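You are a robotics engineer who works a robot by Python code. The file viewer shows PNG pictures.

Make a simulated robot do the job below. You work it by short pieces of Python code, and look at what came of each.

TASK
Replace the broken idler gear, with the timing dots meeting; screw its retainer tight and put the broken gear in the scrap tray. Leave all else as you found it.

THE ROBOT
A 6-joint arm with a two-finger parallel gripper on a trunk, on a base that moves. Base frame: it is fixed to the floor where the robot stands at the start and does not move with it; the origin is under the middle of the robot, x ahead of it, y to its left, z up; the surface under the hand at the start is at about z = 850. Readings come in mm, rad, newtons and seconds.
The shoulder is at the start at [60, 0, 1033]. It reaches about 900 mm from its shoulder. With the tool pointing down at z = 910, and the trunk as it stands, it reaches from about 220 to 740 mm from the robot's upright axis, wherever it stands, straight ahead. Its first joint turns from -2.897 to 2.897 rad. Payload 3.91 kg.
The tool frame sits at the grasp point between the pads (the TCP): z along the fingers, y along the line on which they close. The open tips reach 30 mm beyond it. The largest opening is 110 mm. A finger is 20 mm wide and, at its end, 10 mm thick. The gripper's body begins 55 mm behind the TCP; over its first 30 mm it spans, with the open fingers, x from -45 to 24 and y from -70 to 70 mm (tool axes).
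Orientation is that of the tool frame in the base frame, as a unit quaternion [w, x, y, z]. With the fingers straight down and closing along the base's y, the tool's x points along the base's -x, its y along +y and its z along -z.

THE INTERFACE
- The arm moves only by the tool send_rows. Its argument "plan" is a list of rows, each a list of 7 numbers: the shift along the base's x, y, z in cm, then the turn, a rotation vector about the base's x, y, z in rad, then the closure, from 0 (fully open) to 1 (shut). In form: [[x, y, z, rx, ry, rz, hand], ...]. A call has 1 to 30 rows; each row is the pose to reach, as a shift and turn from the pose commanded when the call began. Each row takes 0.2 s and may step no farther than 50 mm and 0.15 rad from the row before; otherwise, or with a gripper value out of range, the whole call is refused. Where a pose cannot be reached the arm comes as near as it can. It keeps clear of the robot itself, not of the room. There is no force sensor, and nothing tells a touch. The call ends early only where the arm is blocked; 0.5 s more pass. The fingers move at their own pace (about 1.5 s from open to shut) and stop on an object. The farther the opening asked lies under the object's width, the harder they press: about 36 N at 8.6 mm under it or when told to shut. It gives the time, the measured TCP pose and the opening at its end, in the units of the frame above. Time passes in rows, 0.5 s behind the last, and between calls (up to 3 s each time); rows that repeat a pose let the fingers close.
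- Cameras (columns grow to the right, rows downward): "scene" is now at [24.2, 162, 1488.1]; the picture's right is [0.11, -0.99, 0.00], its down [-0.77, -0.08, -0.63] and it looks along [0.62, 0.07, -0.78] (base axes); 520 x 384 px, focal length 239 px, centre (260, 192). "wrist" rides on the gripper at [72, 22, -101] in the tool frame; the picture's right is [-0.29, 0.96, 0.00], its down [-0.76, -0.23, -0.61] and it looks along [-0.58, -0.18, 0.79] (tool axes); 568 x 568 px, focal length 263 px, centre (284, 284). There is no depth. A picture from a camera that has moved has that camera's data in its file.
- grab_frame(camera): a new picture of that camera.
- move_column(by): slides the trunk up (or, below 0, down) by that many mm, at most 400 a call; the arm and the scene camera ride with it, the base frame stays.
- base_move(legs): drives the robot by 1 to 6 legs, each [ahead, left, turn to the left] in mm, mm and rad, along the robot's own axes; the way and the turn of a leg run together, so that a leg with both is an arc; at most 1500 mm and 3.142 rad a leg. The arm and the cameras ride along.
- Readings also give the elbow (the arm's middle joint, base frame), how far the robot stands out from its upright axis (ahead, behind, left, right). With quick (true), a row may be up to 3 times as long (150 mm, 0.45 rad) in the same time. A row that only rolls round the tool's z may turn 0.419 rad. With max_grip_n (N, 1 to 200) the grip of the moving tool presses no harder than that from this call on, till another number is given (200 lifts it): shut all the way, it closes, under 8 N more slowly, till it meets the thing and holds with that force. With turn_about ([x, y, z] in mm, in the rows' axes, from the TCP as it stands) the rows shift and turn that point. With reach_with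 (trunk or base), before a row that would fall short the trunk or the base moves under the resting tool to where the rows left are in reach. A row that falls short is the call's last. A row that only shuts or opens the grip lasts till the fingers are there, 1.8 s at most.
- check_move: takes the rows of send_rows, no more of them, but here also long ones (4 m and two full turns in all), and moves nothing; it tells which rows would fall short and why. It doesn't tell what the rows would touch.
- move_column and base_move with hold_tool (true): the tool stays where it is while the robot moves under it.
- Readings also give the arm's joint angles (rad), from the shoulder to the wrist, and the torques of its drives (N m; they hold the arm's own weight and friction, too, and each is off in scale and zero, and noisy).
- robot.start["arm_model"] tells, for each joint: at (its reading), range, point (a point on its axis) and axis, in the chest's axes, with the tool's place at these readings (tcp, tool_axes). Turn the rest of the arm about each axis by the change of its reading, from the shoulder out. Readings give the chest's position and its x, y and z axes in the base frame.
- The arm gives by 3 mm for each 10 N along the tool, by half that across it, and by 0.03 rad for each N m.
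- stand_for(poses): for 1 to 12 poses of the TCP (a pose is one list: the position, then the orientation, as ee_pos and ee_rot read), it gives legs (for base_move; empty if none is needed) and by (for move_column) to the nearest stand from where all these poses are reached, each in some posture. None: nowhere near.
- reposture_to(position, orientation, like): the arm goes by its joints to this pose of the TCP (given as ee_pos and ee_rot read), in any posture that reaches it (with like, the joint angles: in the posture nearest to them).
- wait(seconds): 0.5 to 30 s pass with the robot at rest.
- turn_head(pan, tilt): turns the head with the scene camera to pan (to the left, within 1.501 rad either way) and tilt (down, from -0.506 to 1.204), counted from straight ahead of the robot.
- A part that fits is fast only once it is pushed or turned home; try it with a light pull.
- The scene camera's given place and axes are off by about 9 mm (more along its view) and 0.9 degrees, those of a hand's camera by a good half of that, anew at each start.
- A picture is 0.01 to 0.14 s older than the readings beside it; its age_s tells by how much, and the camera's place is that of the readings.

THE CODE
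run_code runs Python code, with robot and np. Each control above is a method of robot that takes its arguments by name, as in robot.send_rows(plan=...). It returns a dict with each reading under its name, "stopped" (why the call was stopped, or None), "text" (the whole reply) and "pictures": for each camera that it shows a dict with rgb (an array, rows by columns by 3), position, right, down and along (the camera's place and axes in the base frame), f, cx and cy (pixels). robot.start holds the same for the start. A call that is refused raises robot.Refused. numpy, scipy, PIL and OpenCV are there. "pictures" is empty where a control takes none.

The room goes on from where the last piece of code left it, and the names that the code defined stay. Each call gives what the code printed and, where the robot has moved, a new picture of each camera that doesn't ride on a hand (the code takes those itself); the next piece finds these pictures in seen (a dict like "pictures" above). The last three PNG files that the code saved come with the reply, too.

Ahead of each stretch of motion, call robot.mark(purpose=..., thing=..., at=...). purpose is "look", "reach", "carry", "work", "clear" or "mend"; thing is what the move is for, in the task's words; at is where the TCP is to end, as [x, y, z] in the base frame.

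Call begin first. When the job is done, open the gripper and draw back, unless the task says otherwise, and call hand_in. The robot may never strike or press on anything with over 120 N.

Request:
begin()

```text
The code runs in /workdir/runs/start0.
t: 0.0
ee_pos: [405.1, -213.4, 1057.3]
ee_rot: [-0.001, 0.0, 1.0, 0.0]
grip_width: 109.9
joint angles: [0.552, 0.339, 0.0, 1.52, 0.0, 1.283, -0.552]
joint torques: [0.32, -13.17, 0.3, -6.83, 0.23, 0.07, 0.15]
elbow: [138.3, -47.8, 1385.8]
trunk travel left (down, up): [-473.0, 117.0]
robot x, y, heading: [0.6, -0.3, 0.001]
stands out: [460.0, 296.0, 296.0, 296.0]
chest position: [0.9, 0.8, 1032.4]
chest axes: [[1.0, 0.0, -0.0004], [0.0, 1.0, 0.0], [0.0004, 0.0, 1.0]]
head pan, tilt: [0.108, 0.89]
at 0 s; pictures: scene
```

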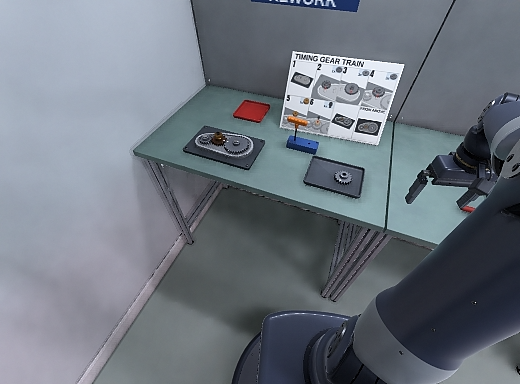

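```python
import cv2, json
from PIL import Image
print({k:(v if k not in('pictures',) else list(v.keys())) for k,v in robot.start.items()})
def save(p,name,s=2,box=None):
    im=p['rgb']
    if box: im=im[box[1]:box[3],box[0]:box[2]]
    im=cv2.resize(np.asarray(im),None,fx=s,fy=s,interpolation=cv2.INTER_CUBIC)
    Image.fromarray(im).save(name)
r=robot.grab_frame(camera='scene'); print(r.keys()); S0=r['pictures']['scene']
print({k:v for k,v in S0.items() if k!='rgb'})
r=robot.grab_frame(camera='wrist'); W0=r['pictures']['wrist']
print({k:v for k,v in W0.items() if k!='rgb'})
save(S0,'a.png',5,(170,40,420,210)); save(W0,'b.png',2)
```

```text
{'stopped': None, 'text': 't: 0.0\nee_pos: [405.1, -213.4, 1057.3]\nee_rot: [-0.001, 0.0, 1.0, 0.0]\ngrip_width: 109.9\njoint angles: [0.552, 0.339, 0.0, 1.52, 0.0, 1.283, -0.552]\njoint torques: [0.32, -13.17, 0.3, -6.83, 0.23, 0.07, 0.15]\nelbow: [138.3, -47.8, 1385.8]\ntrunk travel left (down, up): [-473.0, 117.0]\nrobot x, y, heading: [0.6, -0.3, 0.001]\nstands out: [460.0, 296.0, 296.0, 296.0]\nchest position: [0.9, 0.8, 1032.4]\nchest axes: [[1.0, 0.0, -0.0004], [0.0, 1.0, 0.0], [0.0004, 0.0, 1.0]]\nhead pan, tilt: [0.108, 0.89]', 't': 0.0, 'ee_pos': [405.1, -213.4, 1057.3], 'ee_rot': [-0.001, 0.0, 1.0, 0.0], 'grip_width': 109.9, 'joint angles': [0.552, 0.339, 0.0, 1.52, 0.0, 1.283, -0.552], 'joint torques': [0.32, -13.17, 0.3, -6.83, 0.23, 0.07, 0.15], 'elbow': [138.3, -47.8, 1385.8], 'trunk travel left (down, up)': [-473.0, 117.0], 'robot x, y, heading': [0.6, -0.3, 0.001], 'stands out': [460.0, 296.0, 296.0, 296.0], 'chest position': [0.9, 0.8, 1032.4], 'chest axes': [[1.0, 0.0, -0.0004], [0.0, 1.0, 0.0], [0.0004, 0.0, 1.0]], 'head pan, tilt': [0.108, 0.89], 'pictures': ['scene', 'wrist'], 'arm_model': {'at': [0.55187, 0.33947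, 0.0, 1.51931, 0.0, 1.28264, -0.55187], 'range': [[-2.86234, 2.86234], [-1.46608, 2.05949], [0.0, 0.0], [0.03491, 2.6529], [-2.86234, 2.86234], [-2.00713, 2.00713], [-3.00197, 3.00197]], 'point': [[59.6, 0.0, -165.4], [59.6, 0.0, 0.2], [90.5, -19.1, 103.2], [138.5, -48.8, 353.4], [219.1, -98.3, 294.2], [405.7, -213.2, 229.3], [405.7, -213.2, 159.3]], 'axis': [[0.0004, 0.0, -1.0], [0.5243, 0.8515, 0.0002], [0.0, 0.0, 0.0], [0.5243, 0.8515, 0.0002], [0.8165, -0.5027, -0.2837], [0.5243, 0.8515, 0.0002], [0.0004, -0.0001, -1.0]], 'slides': [False, False, False, False, False, False, False], 'tcp': [405.7, -213.2, 24.3], 'tool_axes': [[-1.0, 0.0, -0.0004], [0.0, 1.0, -0.0001], [0.0004, -0.0001, -1.0]]}}
dict_keys(['stopped', 'text', 'taken', 'pictures'])
{'position': array([  24.2,  162. , 1488.1]), 'right': array([ 0.1085, -0.9941,  0.    ]), 'down': array([-0.7731, -0.0844, -0.6286]), 'along': array([ 0.6249,  0.0682, -0.7777]), 'f': 239.0, 'cx': 260.0, 'cy': 192.0, 'age_s': 0.036}
{'position': array([ 336. , -191.9, 1157.7]), 'right': array([ 0.29  ,  0.9571, -0.0017]), 'down': array([ 0.7595, -0.229 ,  0.6089]), 'along': array([ 0.5823, -0.1779, -0.7933]), 'f': 263.2, 'cx': 284.0, 'cy': 284.0, 'age_s': 0.042}
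at 0 s; pictures: a.png, b.png
```

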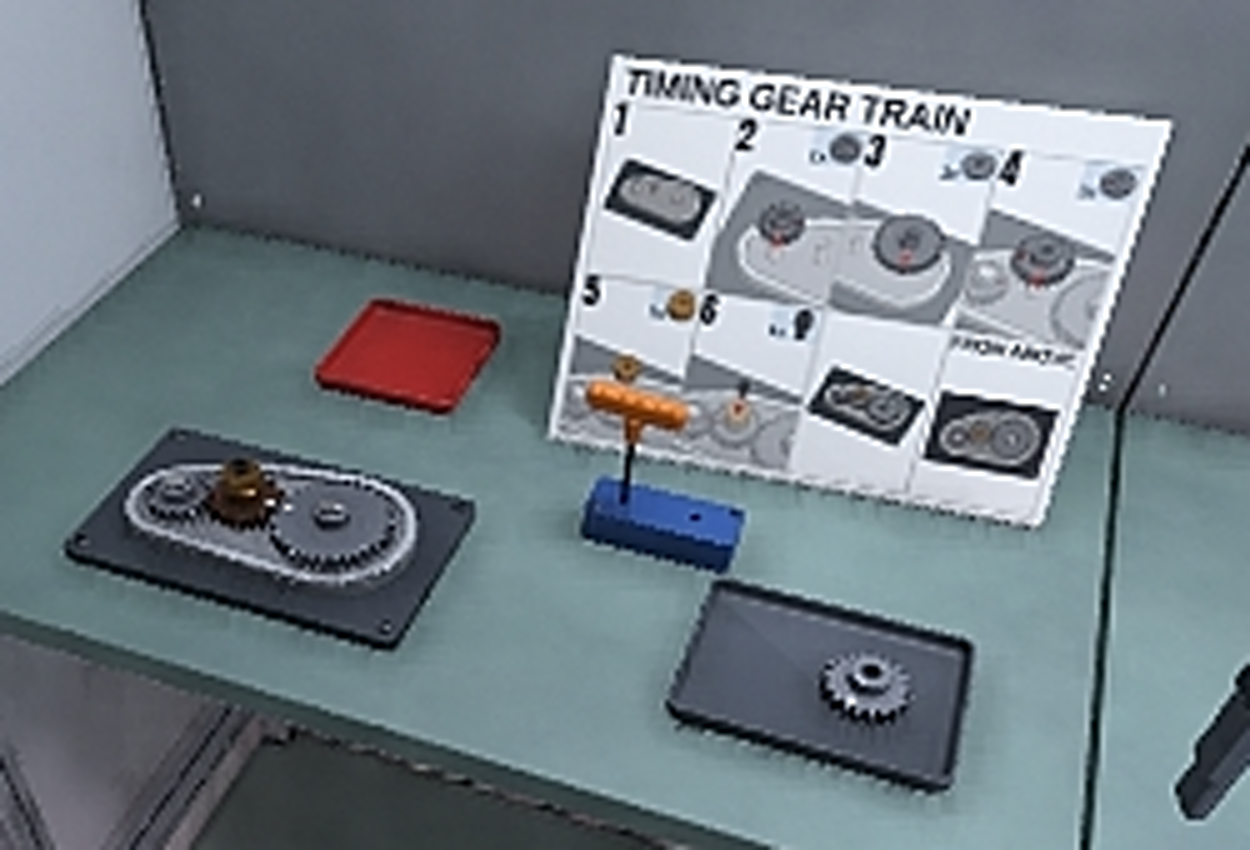

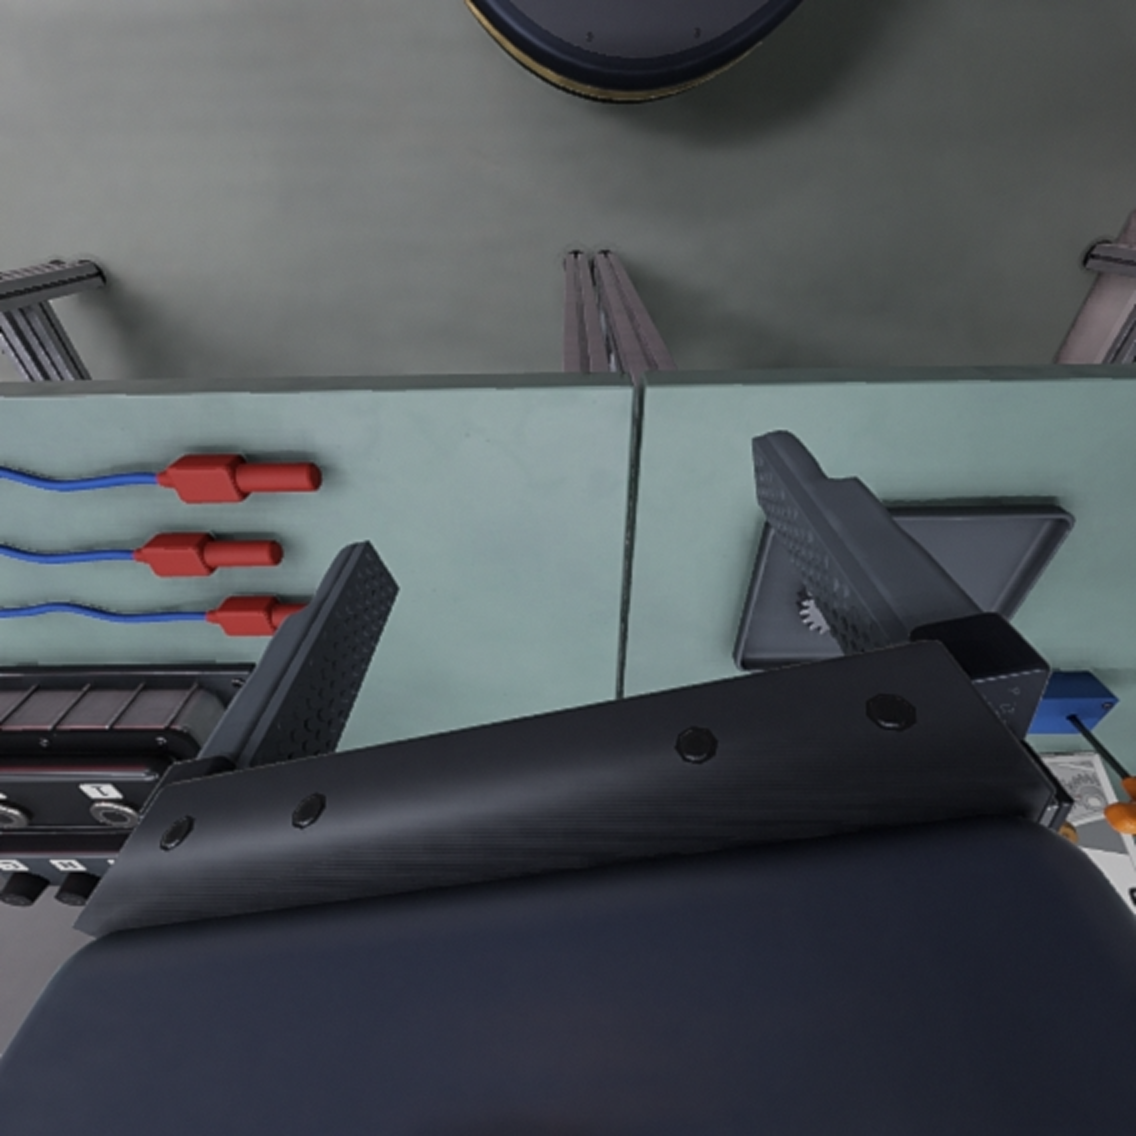

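```python
def ray(p,u,v):
    d=p['along']+p['right']*(u-p['cx'])/p['f']+p['down']*(v-p['cy'])/p['f']
    return np.array(p['position'],float),d/np.linalg.norm(d)
def bp(p,u,v,z):
    o,d=ray(p,u,v); return o+d*(z-o[2])/d[2]
def proj(p,X):
    d=np.asarray(X,float)-p['position']; z=d@p['along']
    return np.stack([p['cx']+p['f']*(d@p['right'])/z,p['cy']+p['f']*(d@p['down'])/z],-1)
np.set_printoptions(precision=2,suppress=True,linewidth=150)
for n,(a,b),z in [('plate FL',(68,552),855),('plate FR',(392,648),855),('plate BR',(474,505),860),('plate BL',(175,430),860),('idler',(240,505),875),('ret top',(241,468),905),('small',(175,495),880),('big',(332,516),880),('red',(410,355),852),('holder',(660,505),880),('key bottom',(625,500),880),('newgear',(868,690),860),('tray',(820,690),852),('poster BL',(550,438),850),('poster BR',(1040,526),850),('table corner',(-180,560),850),('back corner',(182,228),850),('seam back',(1122,410),850),('seam front',(1080,950),850)]:
    print(n,bp(S0,170+a/5,40+b/5,z))
# table seam check in wrist
for n,(a,b) in [('seam front',(640,386)),('edge l',(0,396)),('edge r',(1136,378)),('tray c',(1072,512)),('tray c',(738,668)),('gear',(825,612))]:
    print(n,bp(W0,a/2,b/2,850))
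save(S0,'a.png',8,(270,45,410,150)); save(S0,'b.png',10,(175,115,275,175))
```

```text
plate FL [710.82 541.57 855.  ]
plate FR [633.79 271.53 855.  ]
plate BR [797.22 226.65 860.  ]
plate BL [869.92 494.99 860.  ]
idler [758.52 410.56 875.  ]
ret top [766.82 407.43 905.  ]
small [759.07 462.75 880.  ]
big [747.2  333.93 880.  ]
red [1019.23  308.54  852.  ]
holder [788.56  78.39 880.  ]
key bottom [791.75 106.01 880.  ]
newgear [624.54 -70.79 860.  ]
tray [628.45 -39.47 852.  ]
poster BL [907.73 170.13 850.  ]
poster BR [ 833.12 -233.84  850.  ]
table corner [685.64 737.4  850.  ]
back corner [1235.08  583.32  850.  ]
seam back [1004.95 -339.06  850.  ]
seam front [ 430.76 -179.21  850.  ]
seam front [ 446.13 -182.04  850.  ]
edge l [ 342.59 -544.77  850.  ]
edge r [524.3   92.33 850.  ]
tray c [614.87  81.13 850.  ]
tray c [ 708.16 -152.11  850.  ]
gear [661.97 -80.02 850.  ]
at 0 s; pictures: a.png, b.png
```

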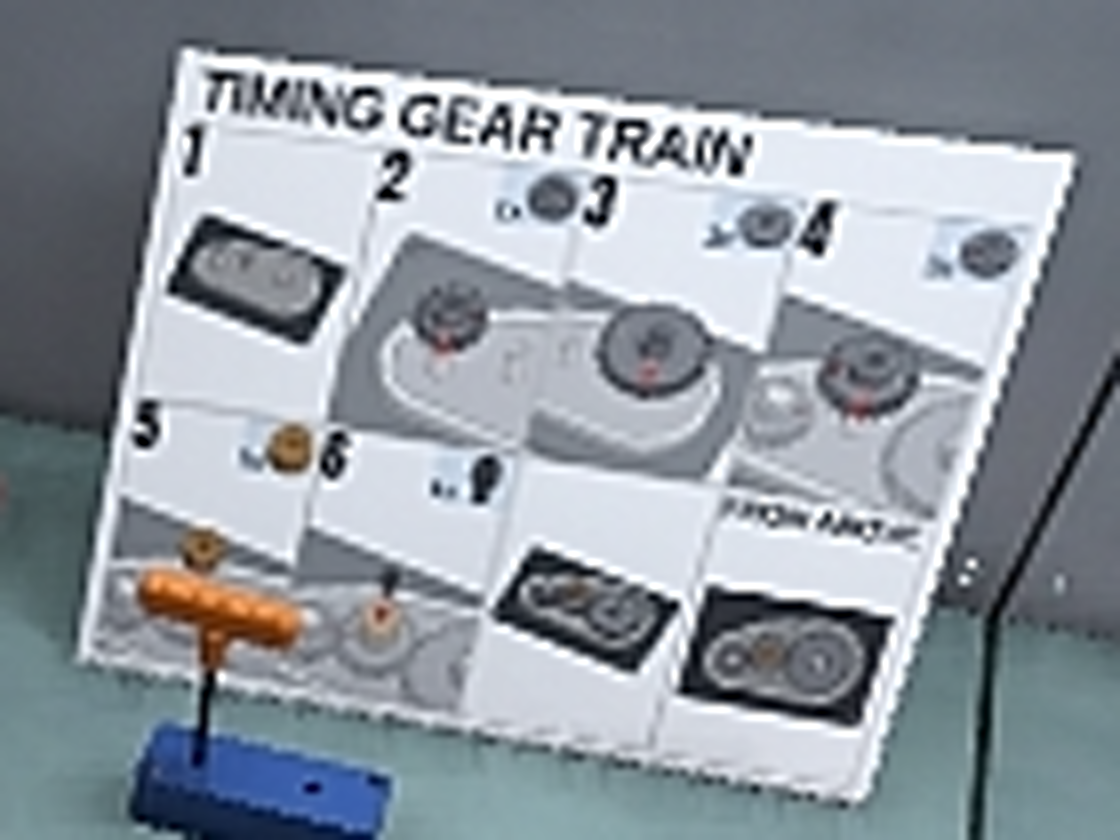

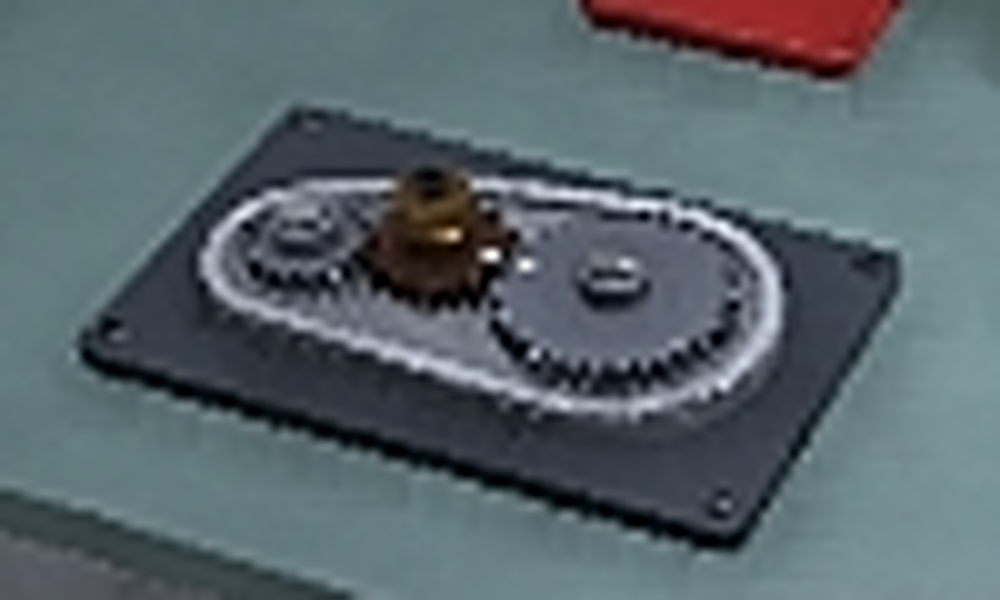

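```python
from scipy.spatial.transform import Rotation as Rot
TH=-0.278
n_=np.array([np.cos(TH),np.sin(TH),0]); l_=np.array([-np.sin(TH),np.cos(TH),0])
def Rdown(yaw): # yaw 0: closing along base y, tool x to -x
    return Rot.from_euler('z',yaw)*Rot.from_quat([0,1,0,0])
def q_wxyz(R): q=R.as_quat(); return [q[3],q[0],q[1],q[2]]
def R_of(q): return Rot.from_quat([q[1],q[2],q[3],q[0]])
poses=[[758,410,900],[758,410,1060],[1019,308,890],[790,106,1000],[790,106,1060],[625,-70,880]]
r=robot.stand_for(poses=[p+q_wxyz(Rdown(TH)) for p in poses]); print(r)
print(n_*200+l_*420)
```

```text
{'stopped': None, 'text': 'legs: [[450.0, 225.0, 0.0]]\nby: 100.0', 'legs': [[450.0, 225.0, 0.0]], 'by': 100.0, 'pictures': {}}
[307.58 348.99   0.  ]
at 0 s; pictures: scene
```

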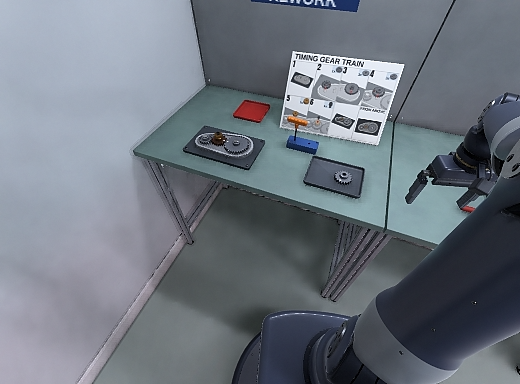

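```python
tgt=(n_*205+l_*420)[:2]-np.array([0.6,-0.3]); th=TH-0.001
M=np.array([[np.sin(th)/th,-(1-np.cos(th))/th],[(1-np.cos(th))/th,np.sin(th)/th]])
ab=np.linalg.solve(M,tgt); print(ab)
robot.mark(purpose='reach',thing='hex key and gear train on the bench',at=list((n_*610+l_*207+np.array([0,0,1057])).round(0)))
r=robot.base_move(legs=[[float(ab[0]),float(ab[1]),th]]); print(r['text'])
S1=robot.grab_frame(camera='scene')['pictures']['scene']; W1=robot.grab_frame(camera='wrist')['pictures']['wrist']
save(S1,'a.png',2.5); save(W1,'b.png',2)
```

```text
[261.23 389.15]
t: 2.9
ee_pos: [642.9, 22.0, 1057.1]
ee_rot: [0.0, 0.145, 0.989, 0.0]
grip_width: 109.9
joint angles: [0.552, 0.34, 0.0, 1.518, 0.0, 1.283, -0.552]
joint torques: [0.56, -13.4, 0.25, -6.46, 0.29, 0.08, 0.05]
elbow: [438.0, 256.7, 1388.7]
trunk travel left (down, up): [-473.0, 117.0]
robot x, y, heading: [315.4, 342.5, -0.298]
stands out: [460.0, 296.0, 296.0, 296.0]
chest position: [314.8, 343.5, 1033.8]
chest axes: [[0.9575, -0.2885, -0.0003], [0.2885, 0.9575, 0.0002], [0.0002, -0.0003, 1.0]]
head pan, tilt: [0.108, 0.89]
at 3 s; pictures: scene, a.png, b.png
```

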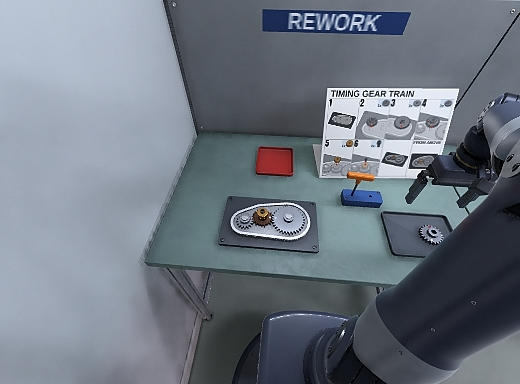

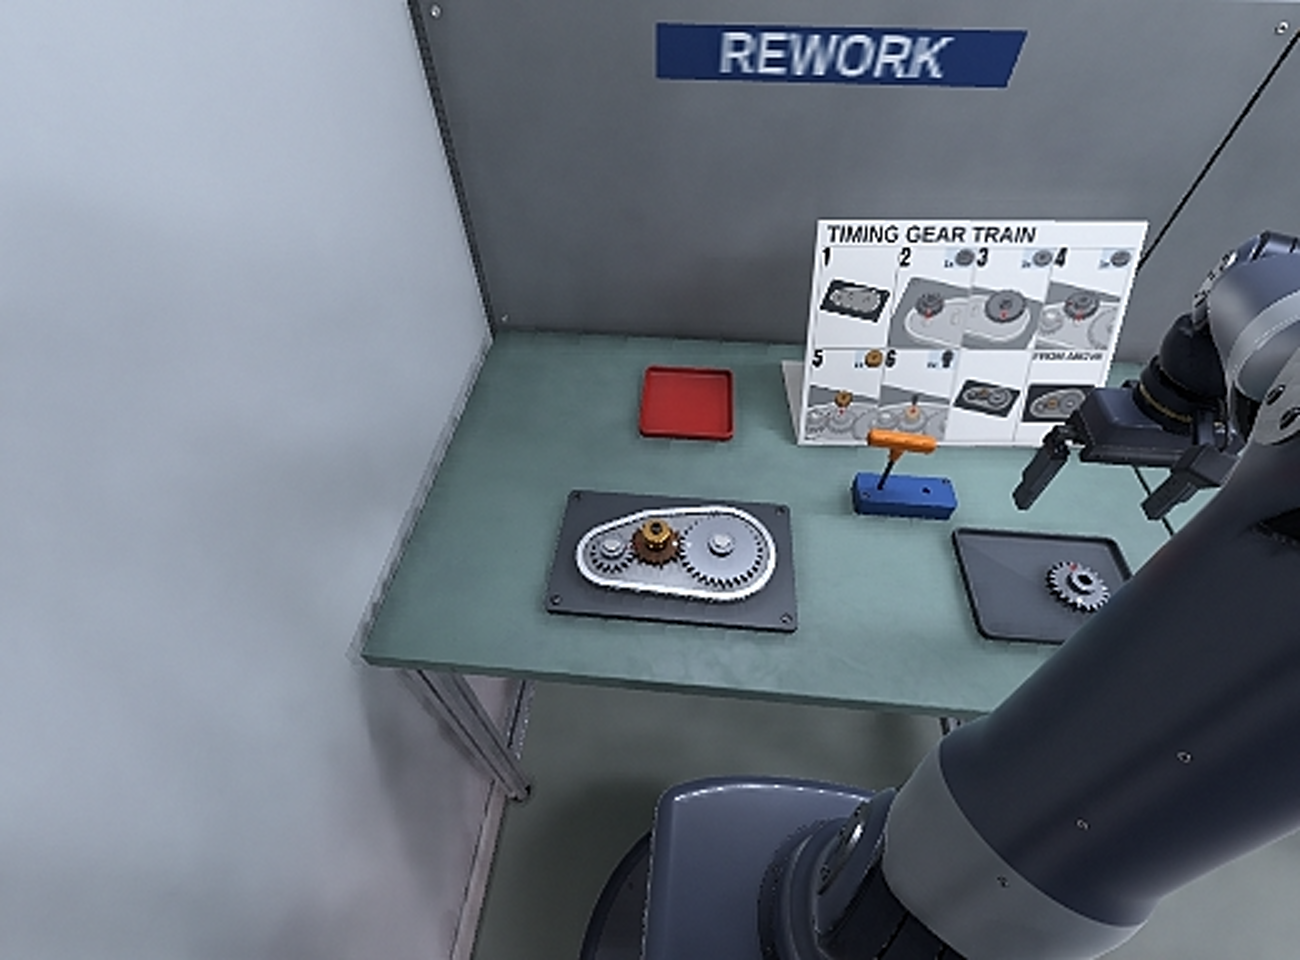

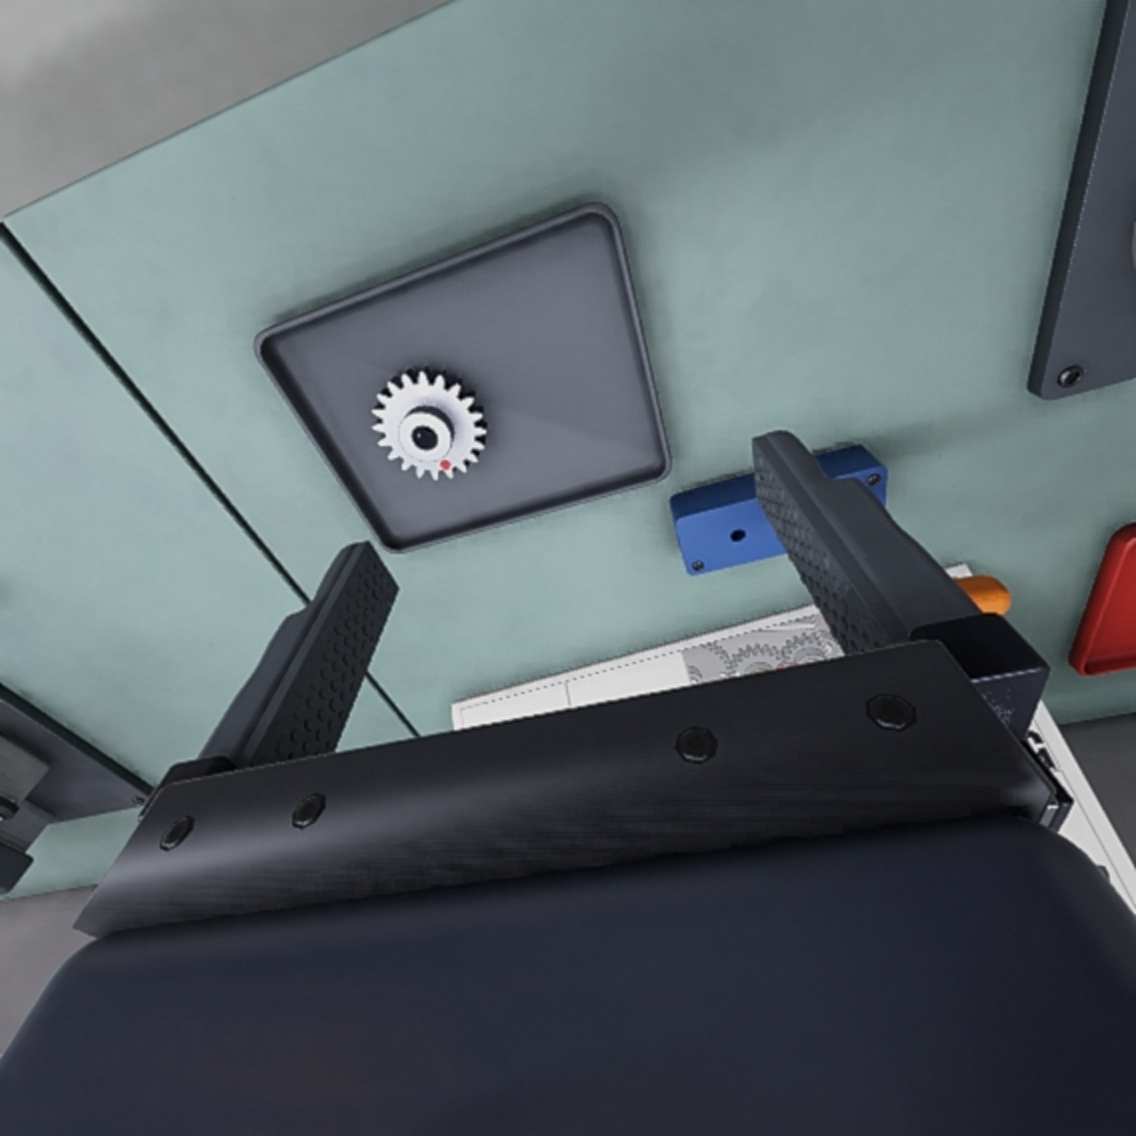

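```python
def avg(cam,n=6):
    ps=[robot.grab_frame(camera=cam)['pictures'][cam] for _ in range(n)]
    p=dict(ps[-1]); p['rgb']=np.mean([q['rgb'] for q in ps],0).round().astype(np.uint8); p['sd']=np.std([q['rgb'].astype(float) for q in ps],0).mean()
    return p
S1=avg('scene'); W1=avg('wrist'); print(S1['sd'],W1['sd'])
save(S1,'a.png',10,(215,190,325,258)); save(W1,'b.png',12,(175,172,255,252)); save(S1,'c.png',8,(315,85,465,215))
```

```text
0.668909182451127 1.9460143677493147
at 3 s; pictures: a.png, b.png, c.png
```

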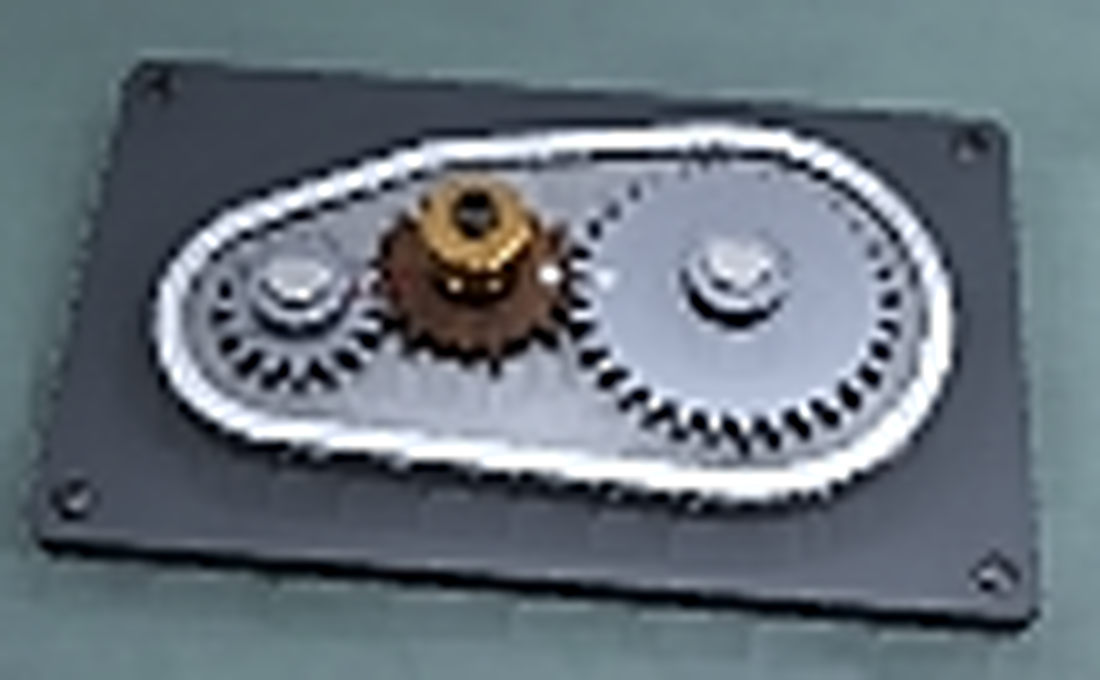

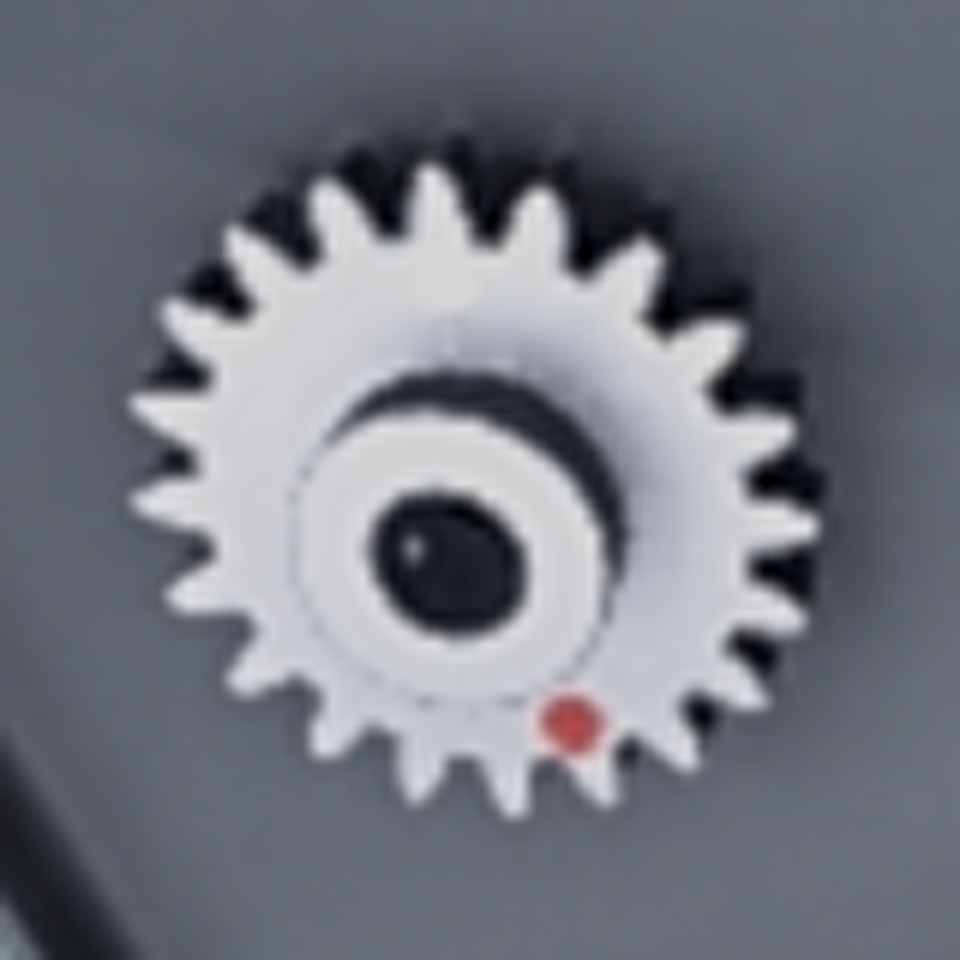

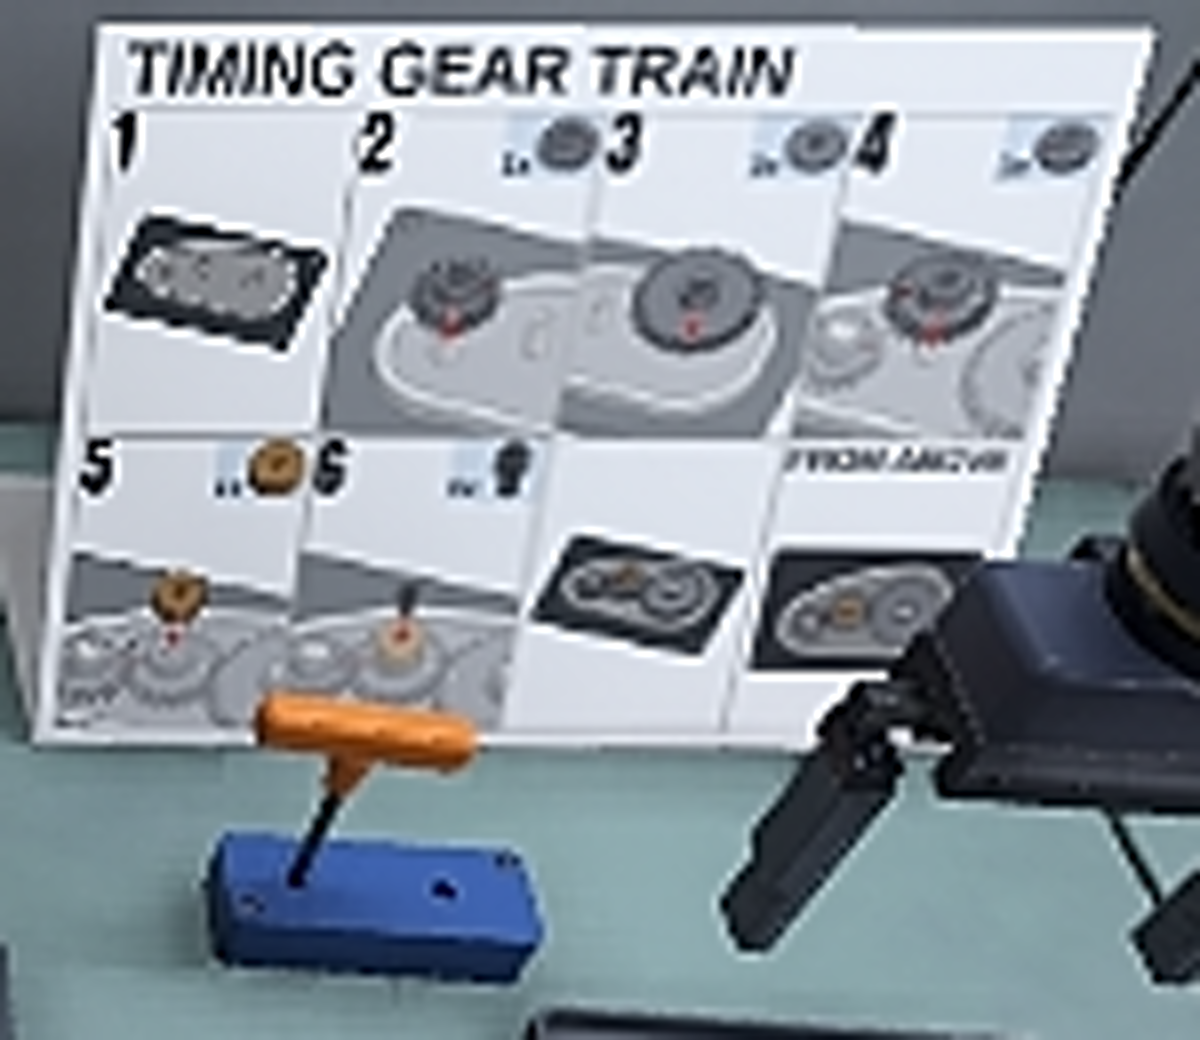

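```python
r1=r
def camrel(p,pos,rot):
    R=R_of(rot).as_matrix()
    return R.T@(p['position']-np.array(pos)),R.T@p['right'],R.T@p['down'],R.T@p['along']
np.set_printoptions(precision=4,suppress=True,linewidth=150)
print(camrel(W0,robot.start['ee_pos'],robot.start['ee_rot']))
print(camrel(W1,r1['ee_pos'],r1['ee_rot']))
g=robot.grab_frame(camera='wrist'); print(g['text'],g['taken'])
print({k:v for k,v in W1.items() if k!='rgb'}); print({k:v for k,v in S1.items() if k!='rgb'})
np.set_printoptions(precision=2,suppress=True,linewidth=150)
def tri(obs):
    A=np.zeros((3,3)); b=np.zeros(3)
    for p,u,v in obs:
        o,d=ray(p,u,v); P=np.eye(3)-np.outer(d,d); A+=P; b+=P@o
    X=np.linalg.solve(A,b)
    return X,[ (proj(p,X)-[u,v]).round(1) for p,u,v in obs]
s0=lambda a,b:(S0,170+a/5-.5,40+b/5-.5)
s1p=lambda a,b:(S1,315+a/8-.5,85+b/8-.5)
s1g=lambda a,b:(S1,215+a/10-.5,190+b/10-.5)
w1=lambda a,b:(W1,a/2-.5,b/2-.5)
print('hole',tri([s0(695,517),s1p(444,888),w1(738,535)]))
print('key entry',tri([s0(625,500),s1p(296,882)]))
print('handle mid',tri([s0(637,405),s1p(367,727)]))
print('handle L',tri([s0(587,393),s1p(257,716),w1(1010,597)]))
print('handle R',tri([s0(690,416),s1p(477,742)]))
print('screw',tri([s0(241,467),s1g(475,212)]))
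print('big',tri([s0(332,512),s1g(738,262)]))
print('plate BR screw',tri([s0(462,507),s1g(972,142),w1(1071,376)]))
```

```text
(array([  69.3007,   21.5   , -100.2616]), array([-0.29  ,  0.9571,  0.0011]), array([-0.7583, -0.229 , -0.6104]), array([-0.5839, -0.1779,  0.7921]))
(array([  71.6773,   21.1132, -100.8   ]), array([-0.2914,  0.9566, -0.0005]), array([-0.7597, -0.2317, -0.6077]), array([-0.5814, -0.1766,  0.7942]))
taken 
{'position': array([ 580.3,   62.8, 1157.9]), 'right': array([0.5537, 0.8327, 0.0005]), 'down': array([ 0.6612, -0.44  ,  0.6077]), 'along': array([ 0.5062, -0.3361, -0.7942]), 'f': 263.2, 'cx': 284.0, 'cy': 284.0, 'age_s': 0.046, 'sd': np.float64(1.9460143677493147)}
{'position': array([ 384.2,  491.6, 1488.1]), 'right': array([-0.183 , -0.9831, -0.0002]), 'down': array([-0.7644,  0.1424, -0.6288]), 'along': array([ 0.6182, -0.1149, -0.7776]), 'f': 239.0, 'cx': 260.0, 'cy': 192.0, 'age_s': 0.04, 'sd': np.float64(0.668909182451127)}
hole (array([795.98,  49.34, 870.75]), [array([ 0.5, -0.7]), array([-0.6, -0.3]), array([-1.3, -3. ])])
key entry (array([808.21, 106.73, 870.06]), [array([ 0.1, -0.1]), array([-0.1,  0.2])])
handle mid (array([809.69, 106.94, 959.88]), [array([ 0.4, -0.5]), array([-0.4,  0.7])])
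handle L (array([822.72, 145.86, 964.48]), [array([ 0.2, -1.8]), array([-0.2, -0.4]), array([-5.1, -7.4])])
handle R (array([796.27,  68.75, 960.62]), [array([ 0.1, -0.1]), array([-0.1,  0.2])])
screw (array([780.14, 412.52, 898.8 ]), [array([ 0.2, -0.2]), array([-0.2,  0.3])])
big (array([759.27, 336.21, 879.04]), [array([ 0.5, -0.5]), array([-0.5,  0.8])])
plate BR screw (array([807.8 , 241.35, 856.95]), [array([-0.4, -1.2]), array([-0.1, -0.3]), array([-5.4, -2.8])])
at 3 s; pictures: none, as the robot has not moved
```

```python
C0=np.array([71.5,21.5,-100.7]); 
Rc0=np.array([[-0.2907,0.9568,0.0],[-0.759,-0.2305,-0.609],[-0.5827,-0.177,0.7932]])
U,_,Vt=np.linalg.svd(Rc0); Rc0=U@Vt
def toolcam(C=C0,Rc=Rc0): return dict(position=C,right=Rc[0],down=Rc[1],along=Rc[2],f=263.2,cx=284.,cy=284.)
def view(p,name,box,s,pts=[],lines=[],gamma=1.0,grid=0):
    im=np.asarray(p['rgb'])[box[1]:box[3],box[0]:box[2]]
    if gamma!=1: im=(255*(im/255.)**gamma).astype(np.uint8)
    im=np.ascontiguousarray(cv2.resize(im,None,fx=s,fy=s,interpolation=cv2.INTER_CUBIC))
    f=lambda q:((np.asarray(q,float)-box[:2])*s)   # continuous coords: pixel i spans i..i+1
    for q in pts:
        a=f(q); cv2.drawMarker(im,(int(round(a[0])),int(round(a[1]))),(0,255,0),cv2.MARKER_CROSS,9,1)
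    for L in lines:
        a=(f(L)*16).round().astype(np.int32); cv2.polylines(im,[a],False,(0,255,0),1,cv2.LINE_AA,4)
    Image.fromarray(im).save(name)
T=toolcam()
pts=[proj(T,[x,y,30]) for x in(-10,10) for y in(-55,55,-65,65)]
print(np.array(pts))
view(W1,'a.png',(130,250,230,350),10,pts,gamma=.6); view(W1,'b.png',(355,195,455,295),10,pts,gamma=.6)
```

```text
[[204.89 283.84]
 [385.03 237.86]
 [190.6  287.48]
 [403.83 233.06]
 [188.86 257.72]
 [382.39 203.92]
 [173.68 261.94]
 [402.81 198.24]]
at 3 s; pictures: a.png, b.png
```

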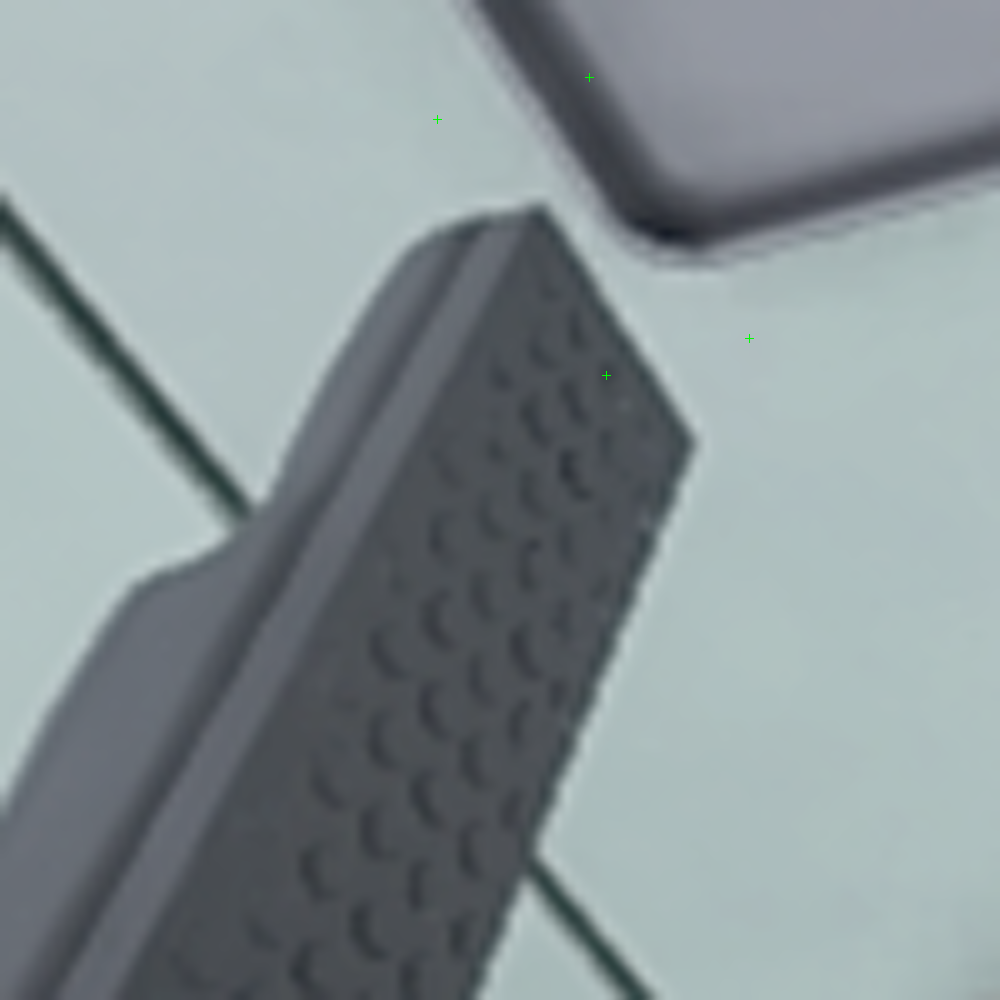

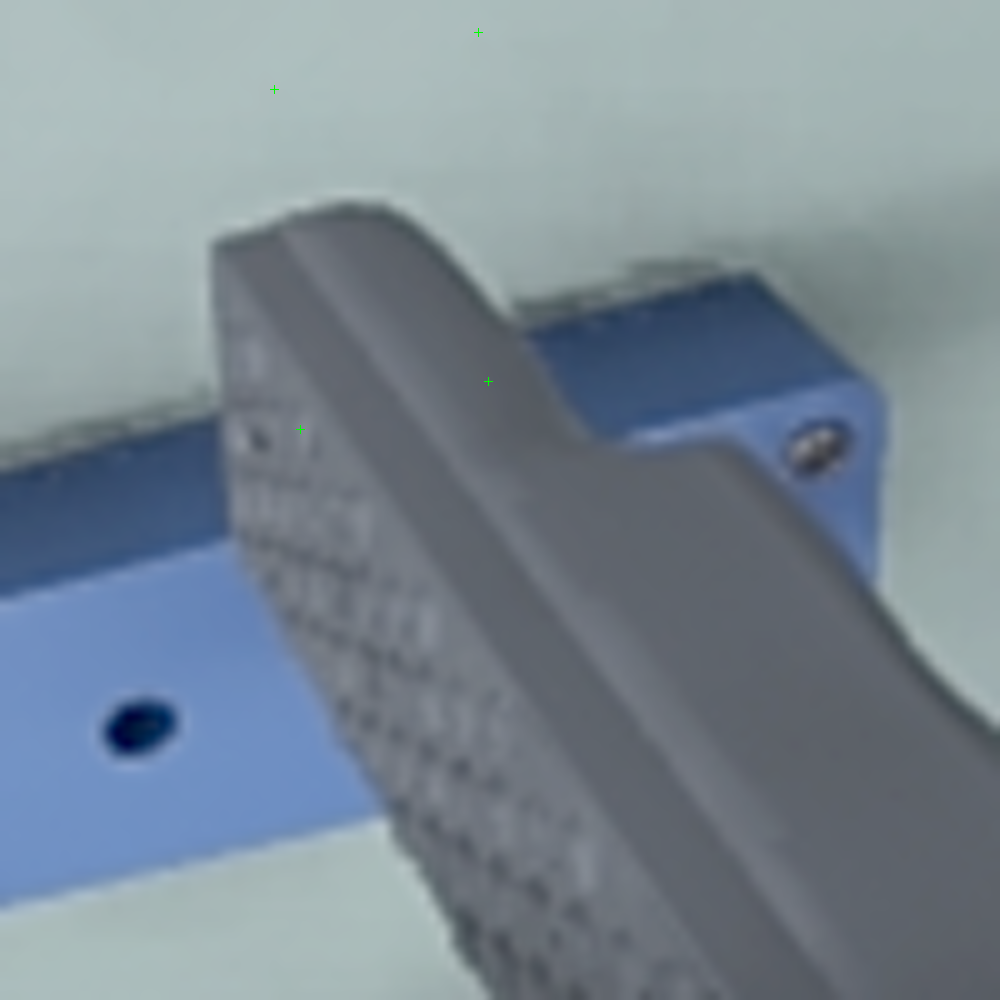

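```python
from scipy.optimize import least_squares
def campar(x): return toolcam(C0+x[:3], Rc0@Rot.from_rotvec(x[3:6]).as_matrix().T)
pad_obs=[((1,-55),(184.2,270.3),(142.0,350)),((-1,-55),(199.6,294.2),(177.2,350)),((1,55),(376.3,219.3),(428.2,295)),((-1,55),(378.3,250.0),(404.5,295))]
def pad_res(x,hw,zt):
    T=campar(x); out=[]
    for (sx,y),c,e in pad_obs:
        a=proj(T,[sx*hw,y,zt]); b=proj(T,[sx*hw,y,zt-40]); out+=list((a-c)/0.4)
        d=(b-a)/np.linalg.norm(b-a); w=np.array(e)-a; out.append((d[0]*w[1]-d[1]*w[0])/0.4)
    return out
def res(x): return np.r_[pad_res(x,x[6],x[7]),x[:3]/3.5,x[3:6]/0.006,(x[6]-9.5)/1,(x[7]-30)/0.7]
s=least_squares(res,np.r_[np.zeros(6),9.5,30]); print(s.x[:3],s.x[3:6]*1000,s.x[6:],s.fun)
print(np.sqrt(np.diag(np.linalg.inv(s.jac.T@s.jac)))*[1,1,1,1000,1000,1000,1,1])
XC=s.x[:6].copy()
def fix(p,x=None):
    x=XC if x is None else x
    Rw=np.array([p['right'],p['down'],p['along']]); U,_,Vt=np.linalg.svd(Rw); Rw=U@Vt
    Rt=Rw.T@Rc0   # tool -> base
    t=p['position']-Rt@C0
    T=campar(x); q=dict(p); q['position']=t+Rt@T['position']
    for k in('right','down','along'): q[k]=Rt@T[k]
    q['tcp']=t; q['Rt']=Rt
    return q
F1=fix(W1); print(F1['tcp'])
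s0=lambda a,b:(S0,170+a/5,40+b/5)
s1p=lambda a,b:(S1,315+a/8,85+b/8)
s1g=lambda a,b:(S1,215+a/10,190+b/10)
w1=lambda a,b:(F1,a/2,b/2)
print('hole',tri([s0(695,517),s1p(444,888),w1(738,535)]))
print('handle L',tri([s0(587,393),s1p(257,716),w1(1010,597)]))
print('plate BR screw',tri([s0(462,507),s1g(972,142),w1(1071,376)]))
```

```text
[4.43 3.72 3.15] [-4.31  3.78 -5.29] [ 9.43 29.87] [ 0.09 -0.07 -0.05 -0.29 -0.07  0.24 -0.91 -0.21 -0.41  1.13  0.05  0.4   1.27  1.06  0.9  -0.72  0.63 -0.88 -0.07 -0.18]
[0.39 0.44 0.82 2.29 3.49 2.59 0.1  0.69]
[ 642.48   21.77 1057.08]
hole (array([788.09,  52.88, 875.69]), [array([-0.7, -1. ]), array([-0.4,  0.3]), array([-4.2, -0.6])])
handle L (array([814.33, 147.72, 968.07]), [array([-0.8, -1.9]), array([0.2, 0.4]), array([-7.7, -3.9])])
plate BR screw (array([798.79, 241.81, 863.05]), [array([-1.2, -1.5]), array([0.4, 0.4]), array([-7.6, -0.4])])
at 3 s; pictures: none, as the robot has not moved
```

```python
for nm,o in [('poster TL',[s0(613,55),s1p(100,25)]),('poster BL',[s0(550,438),s1p(35,743)]),('poster TR',[s0(1172,120),s1p(1155,28)]),('key',[s0(637,405),s1p(367,727)])]:
    X,e=tri(o); print(nm,X,X@n_,X@l_,e)
class St: pass
st=St(); st.p=F1['tcp'].copy(); st.yaw=-0.2927; st.tilt=Rot.identity(); st.g=0.0; st.last=r1
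def gw(w): return float(np.clip(1-w/110.,0,1))
def cmdR(yaw=None,tilt=None): return (st.tilt if tilt is None else tilt)*Rdown(st.yaw if yaw is None else yaw)
LOG=[]
def brief(r):
    print('t',r['t'],'stopped',r['stopped'],'pos',r['ee_pos'],'cmd',st.p,'yaw',round(st.yaw,3),'w',r['grip_width']); print('  q',r['joint angles'],'tau',r['joint torques'],'chest z',r['chest position'][2])
def send(poses,quiet=False,**kw):
    # poses: list of (p,yaw,g[,tilt])
    R0=cmdR(); rows=[]
    for P in poses:
        tl=P[3] if len(P)>3 else st.tilt
        rv=(cmdR(P[1],tl)*R0.inv()).as_rotvec()
        if len(P)<=3 and st.tilt.magnitude()<1e-9: rv=np.array([0,0,P[1]-st.yaw])
        rows.append([float(v) for v in np.r_[(np.asarray(P[0])-st.p)/10,rv,P[2]]])
    if kw.pop('check',False): return robot.check_move(plan=rows)
    r=robot.send_rows(plan=rows,**kw)
    P=poses[-1]; st.p=np.array(P[0],float); st.yaw=P[1]; st.g=P[2]
    if len(P)>3: st.tilt=P[3]
    st.last=r; LOG.append((st.p.copy(),st.yaw,st.g,r))
    if not quiet: brief(r)
    return r
def path(wps,vmax=40,wmax=0.135,blend=25,nmin=2,g_span=(0,1)):
    # wps: list of (p,yaw,g); rounded corners, eased timing
    K=[np.r_[st.p,st.yaw,st.g]]+[np.r_[w[0],w[1],w[2]] for w in wps]
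    pts=[K[0]]
    for i in range(1,len(K)-1):
        a,b,c=K[i-1],K[i],K[i+1]; la=np.linalg.norm((b-a)[:3]); lc=np.linalg.norm((c-b)[:3])
        A=b+(a-b)*min(.5,blend/max(la,1e-6)); C=b+(c-b)*min(.5,blend/max(lc,1e-6))
        pts+=[(1-t)**2*A+2*t*(1-t)*b+t*t*C for t in np.linspace(0,1,12)]
    pts=np.array(pts+[K[-1]]); d=np.diff(pts,axis=0)
    c=np.r_[0,np.cumsum(np.maximum(np.linalg.norm(d[:,:3],axis=1)/vmax,np.abs(d[:,3])/wmax)+1e-9)]
    n=max(nmin,int(np.ceil(c[-1]+1.0))); w=np.ones(n)
    if n>=3: w[0]=.55; w[-1]=.45
    s=np.cumsum(w)/w.sum()*c[-1]
    out=np.array([np.interp(s,c,pts[:,k]) for k in range(5)]).T
    return [(o[:3],float(o[3]),float(np.clip(o[4],0,1))) for o in out]
WP={'W1':W1}; WC={'W1':(st.p.copy(),st.yaw,cmdR())}
def shot(name,n=4):
    p=avg('wrist',n); WP[name]=p; WC[name]=(st.p.copy(),st.yaw,cmdR()); q=fix(p)
    print(name,'tcp from cam',q['tcp'],'- cmd',q['tcp']-st.p,'rot err mrad',(Rot.from_matrix(q['Rt'])*cmdR().inv()).as_rotvec()*1000)
    return q
P=path([([750,85,1050],-1.35,gw(70))]); print(len(P)); print(send(P,check=True)['text'])
robot.mark(purpose='reach',thing='hex key',at=[806,106,972])
r=send(P); K1=shot('K1'); save(K1,'a.png',2)
```

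```text
poster TL [1070.91  144.65 1101.05] 990.0925480803234 432.99143416657165 [array([ 0.2, -0.4]), array([-0.2,  0.5])]
poster BL [925.62 169.78 838.07] 843.4841854202901 417.2843126356937 [array([ 0.1, -0.2]), array([-0.1,  0.2])]
poster TR [ 987.23 -262.95 1104.47] 1021.4851492102889 18.069928970133773 [array([ 0.2, -0.3]), array([-0.2,  0.3])]
key [809.08 104.93 958.11] 749.2223346605691 322.9450228233376 [array([ 0.3, -0.5]), array([-0.4,  0.6])]
9
every row is in reach
t 5.3 stopped None pos [751.3, 82.8, 1051.3] cmd [ 750.   85. 1050.] yaw -1.35 w 69.8
  q [0.278, 0.452, 0.0, 1.384, -0.002, 1.302, 0.785] tau [0.86, -15.76, -0.03, -6.45, 0.29, -0.03, 0.01] chest z 1033.8
K1 tcp from cam [ 751.4    85.55 1049.8 ] - cmd [ 1.4   0.55 -0.2 ] rot err mrad [-0.09 -1.94 -5.05]
at 5 s; pictures: scene, a.png
```

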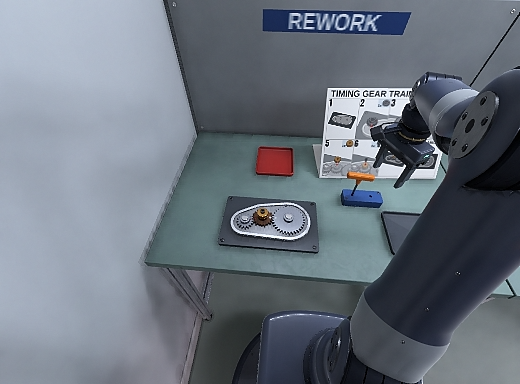

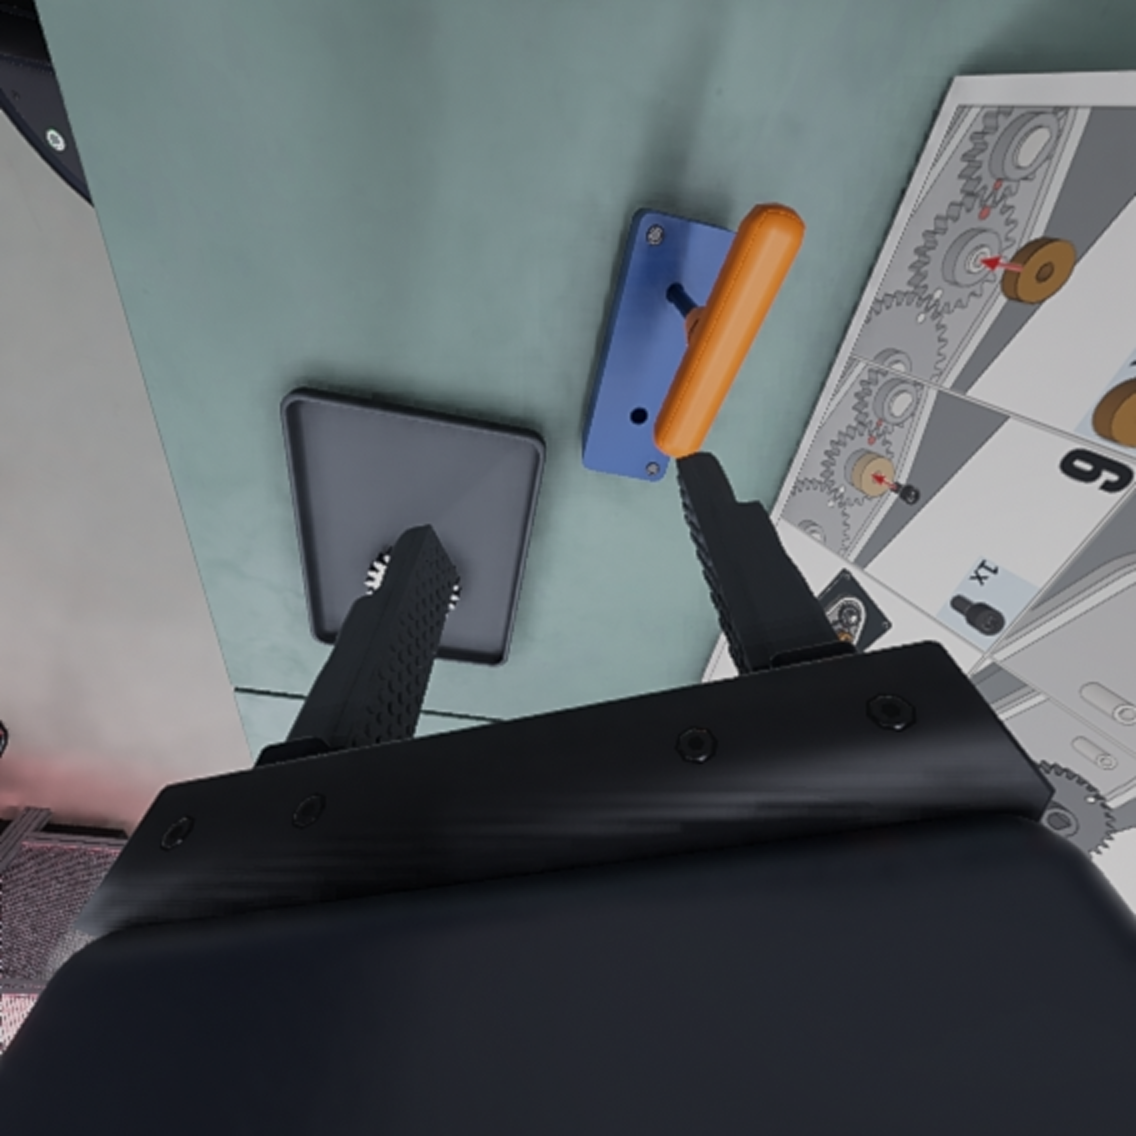

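```python
view(K1,'a.png',(280,90,420,250),7,gamma=.8)
view(K1,'b.png',(380,30,568,340),4,gamma=1.1)
view(F1,'c.png',(325,210,455,300),8,gamma=.8)
```

```text
at 5 s; pictures: a.png, b.png, c.png
```

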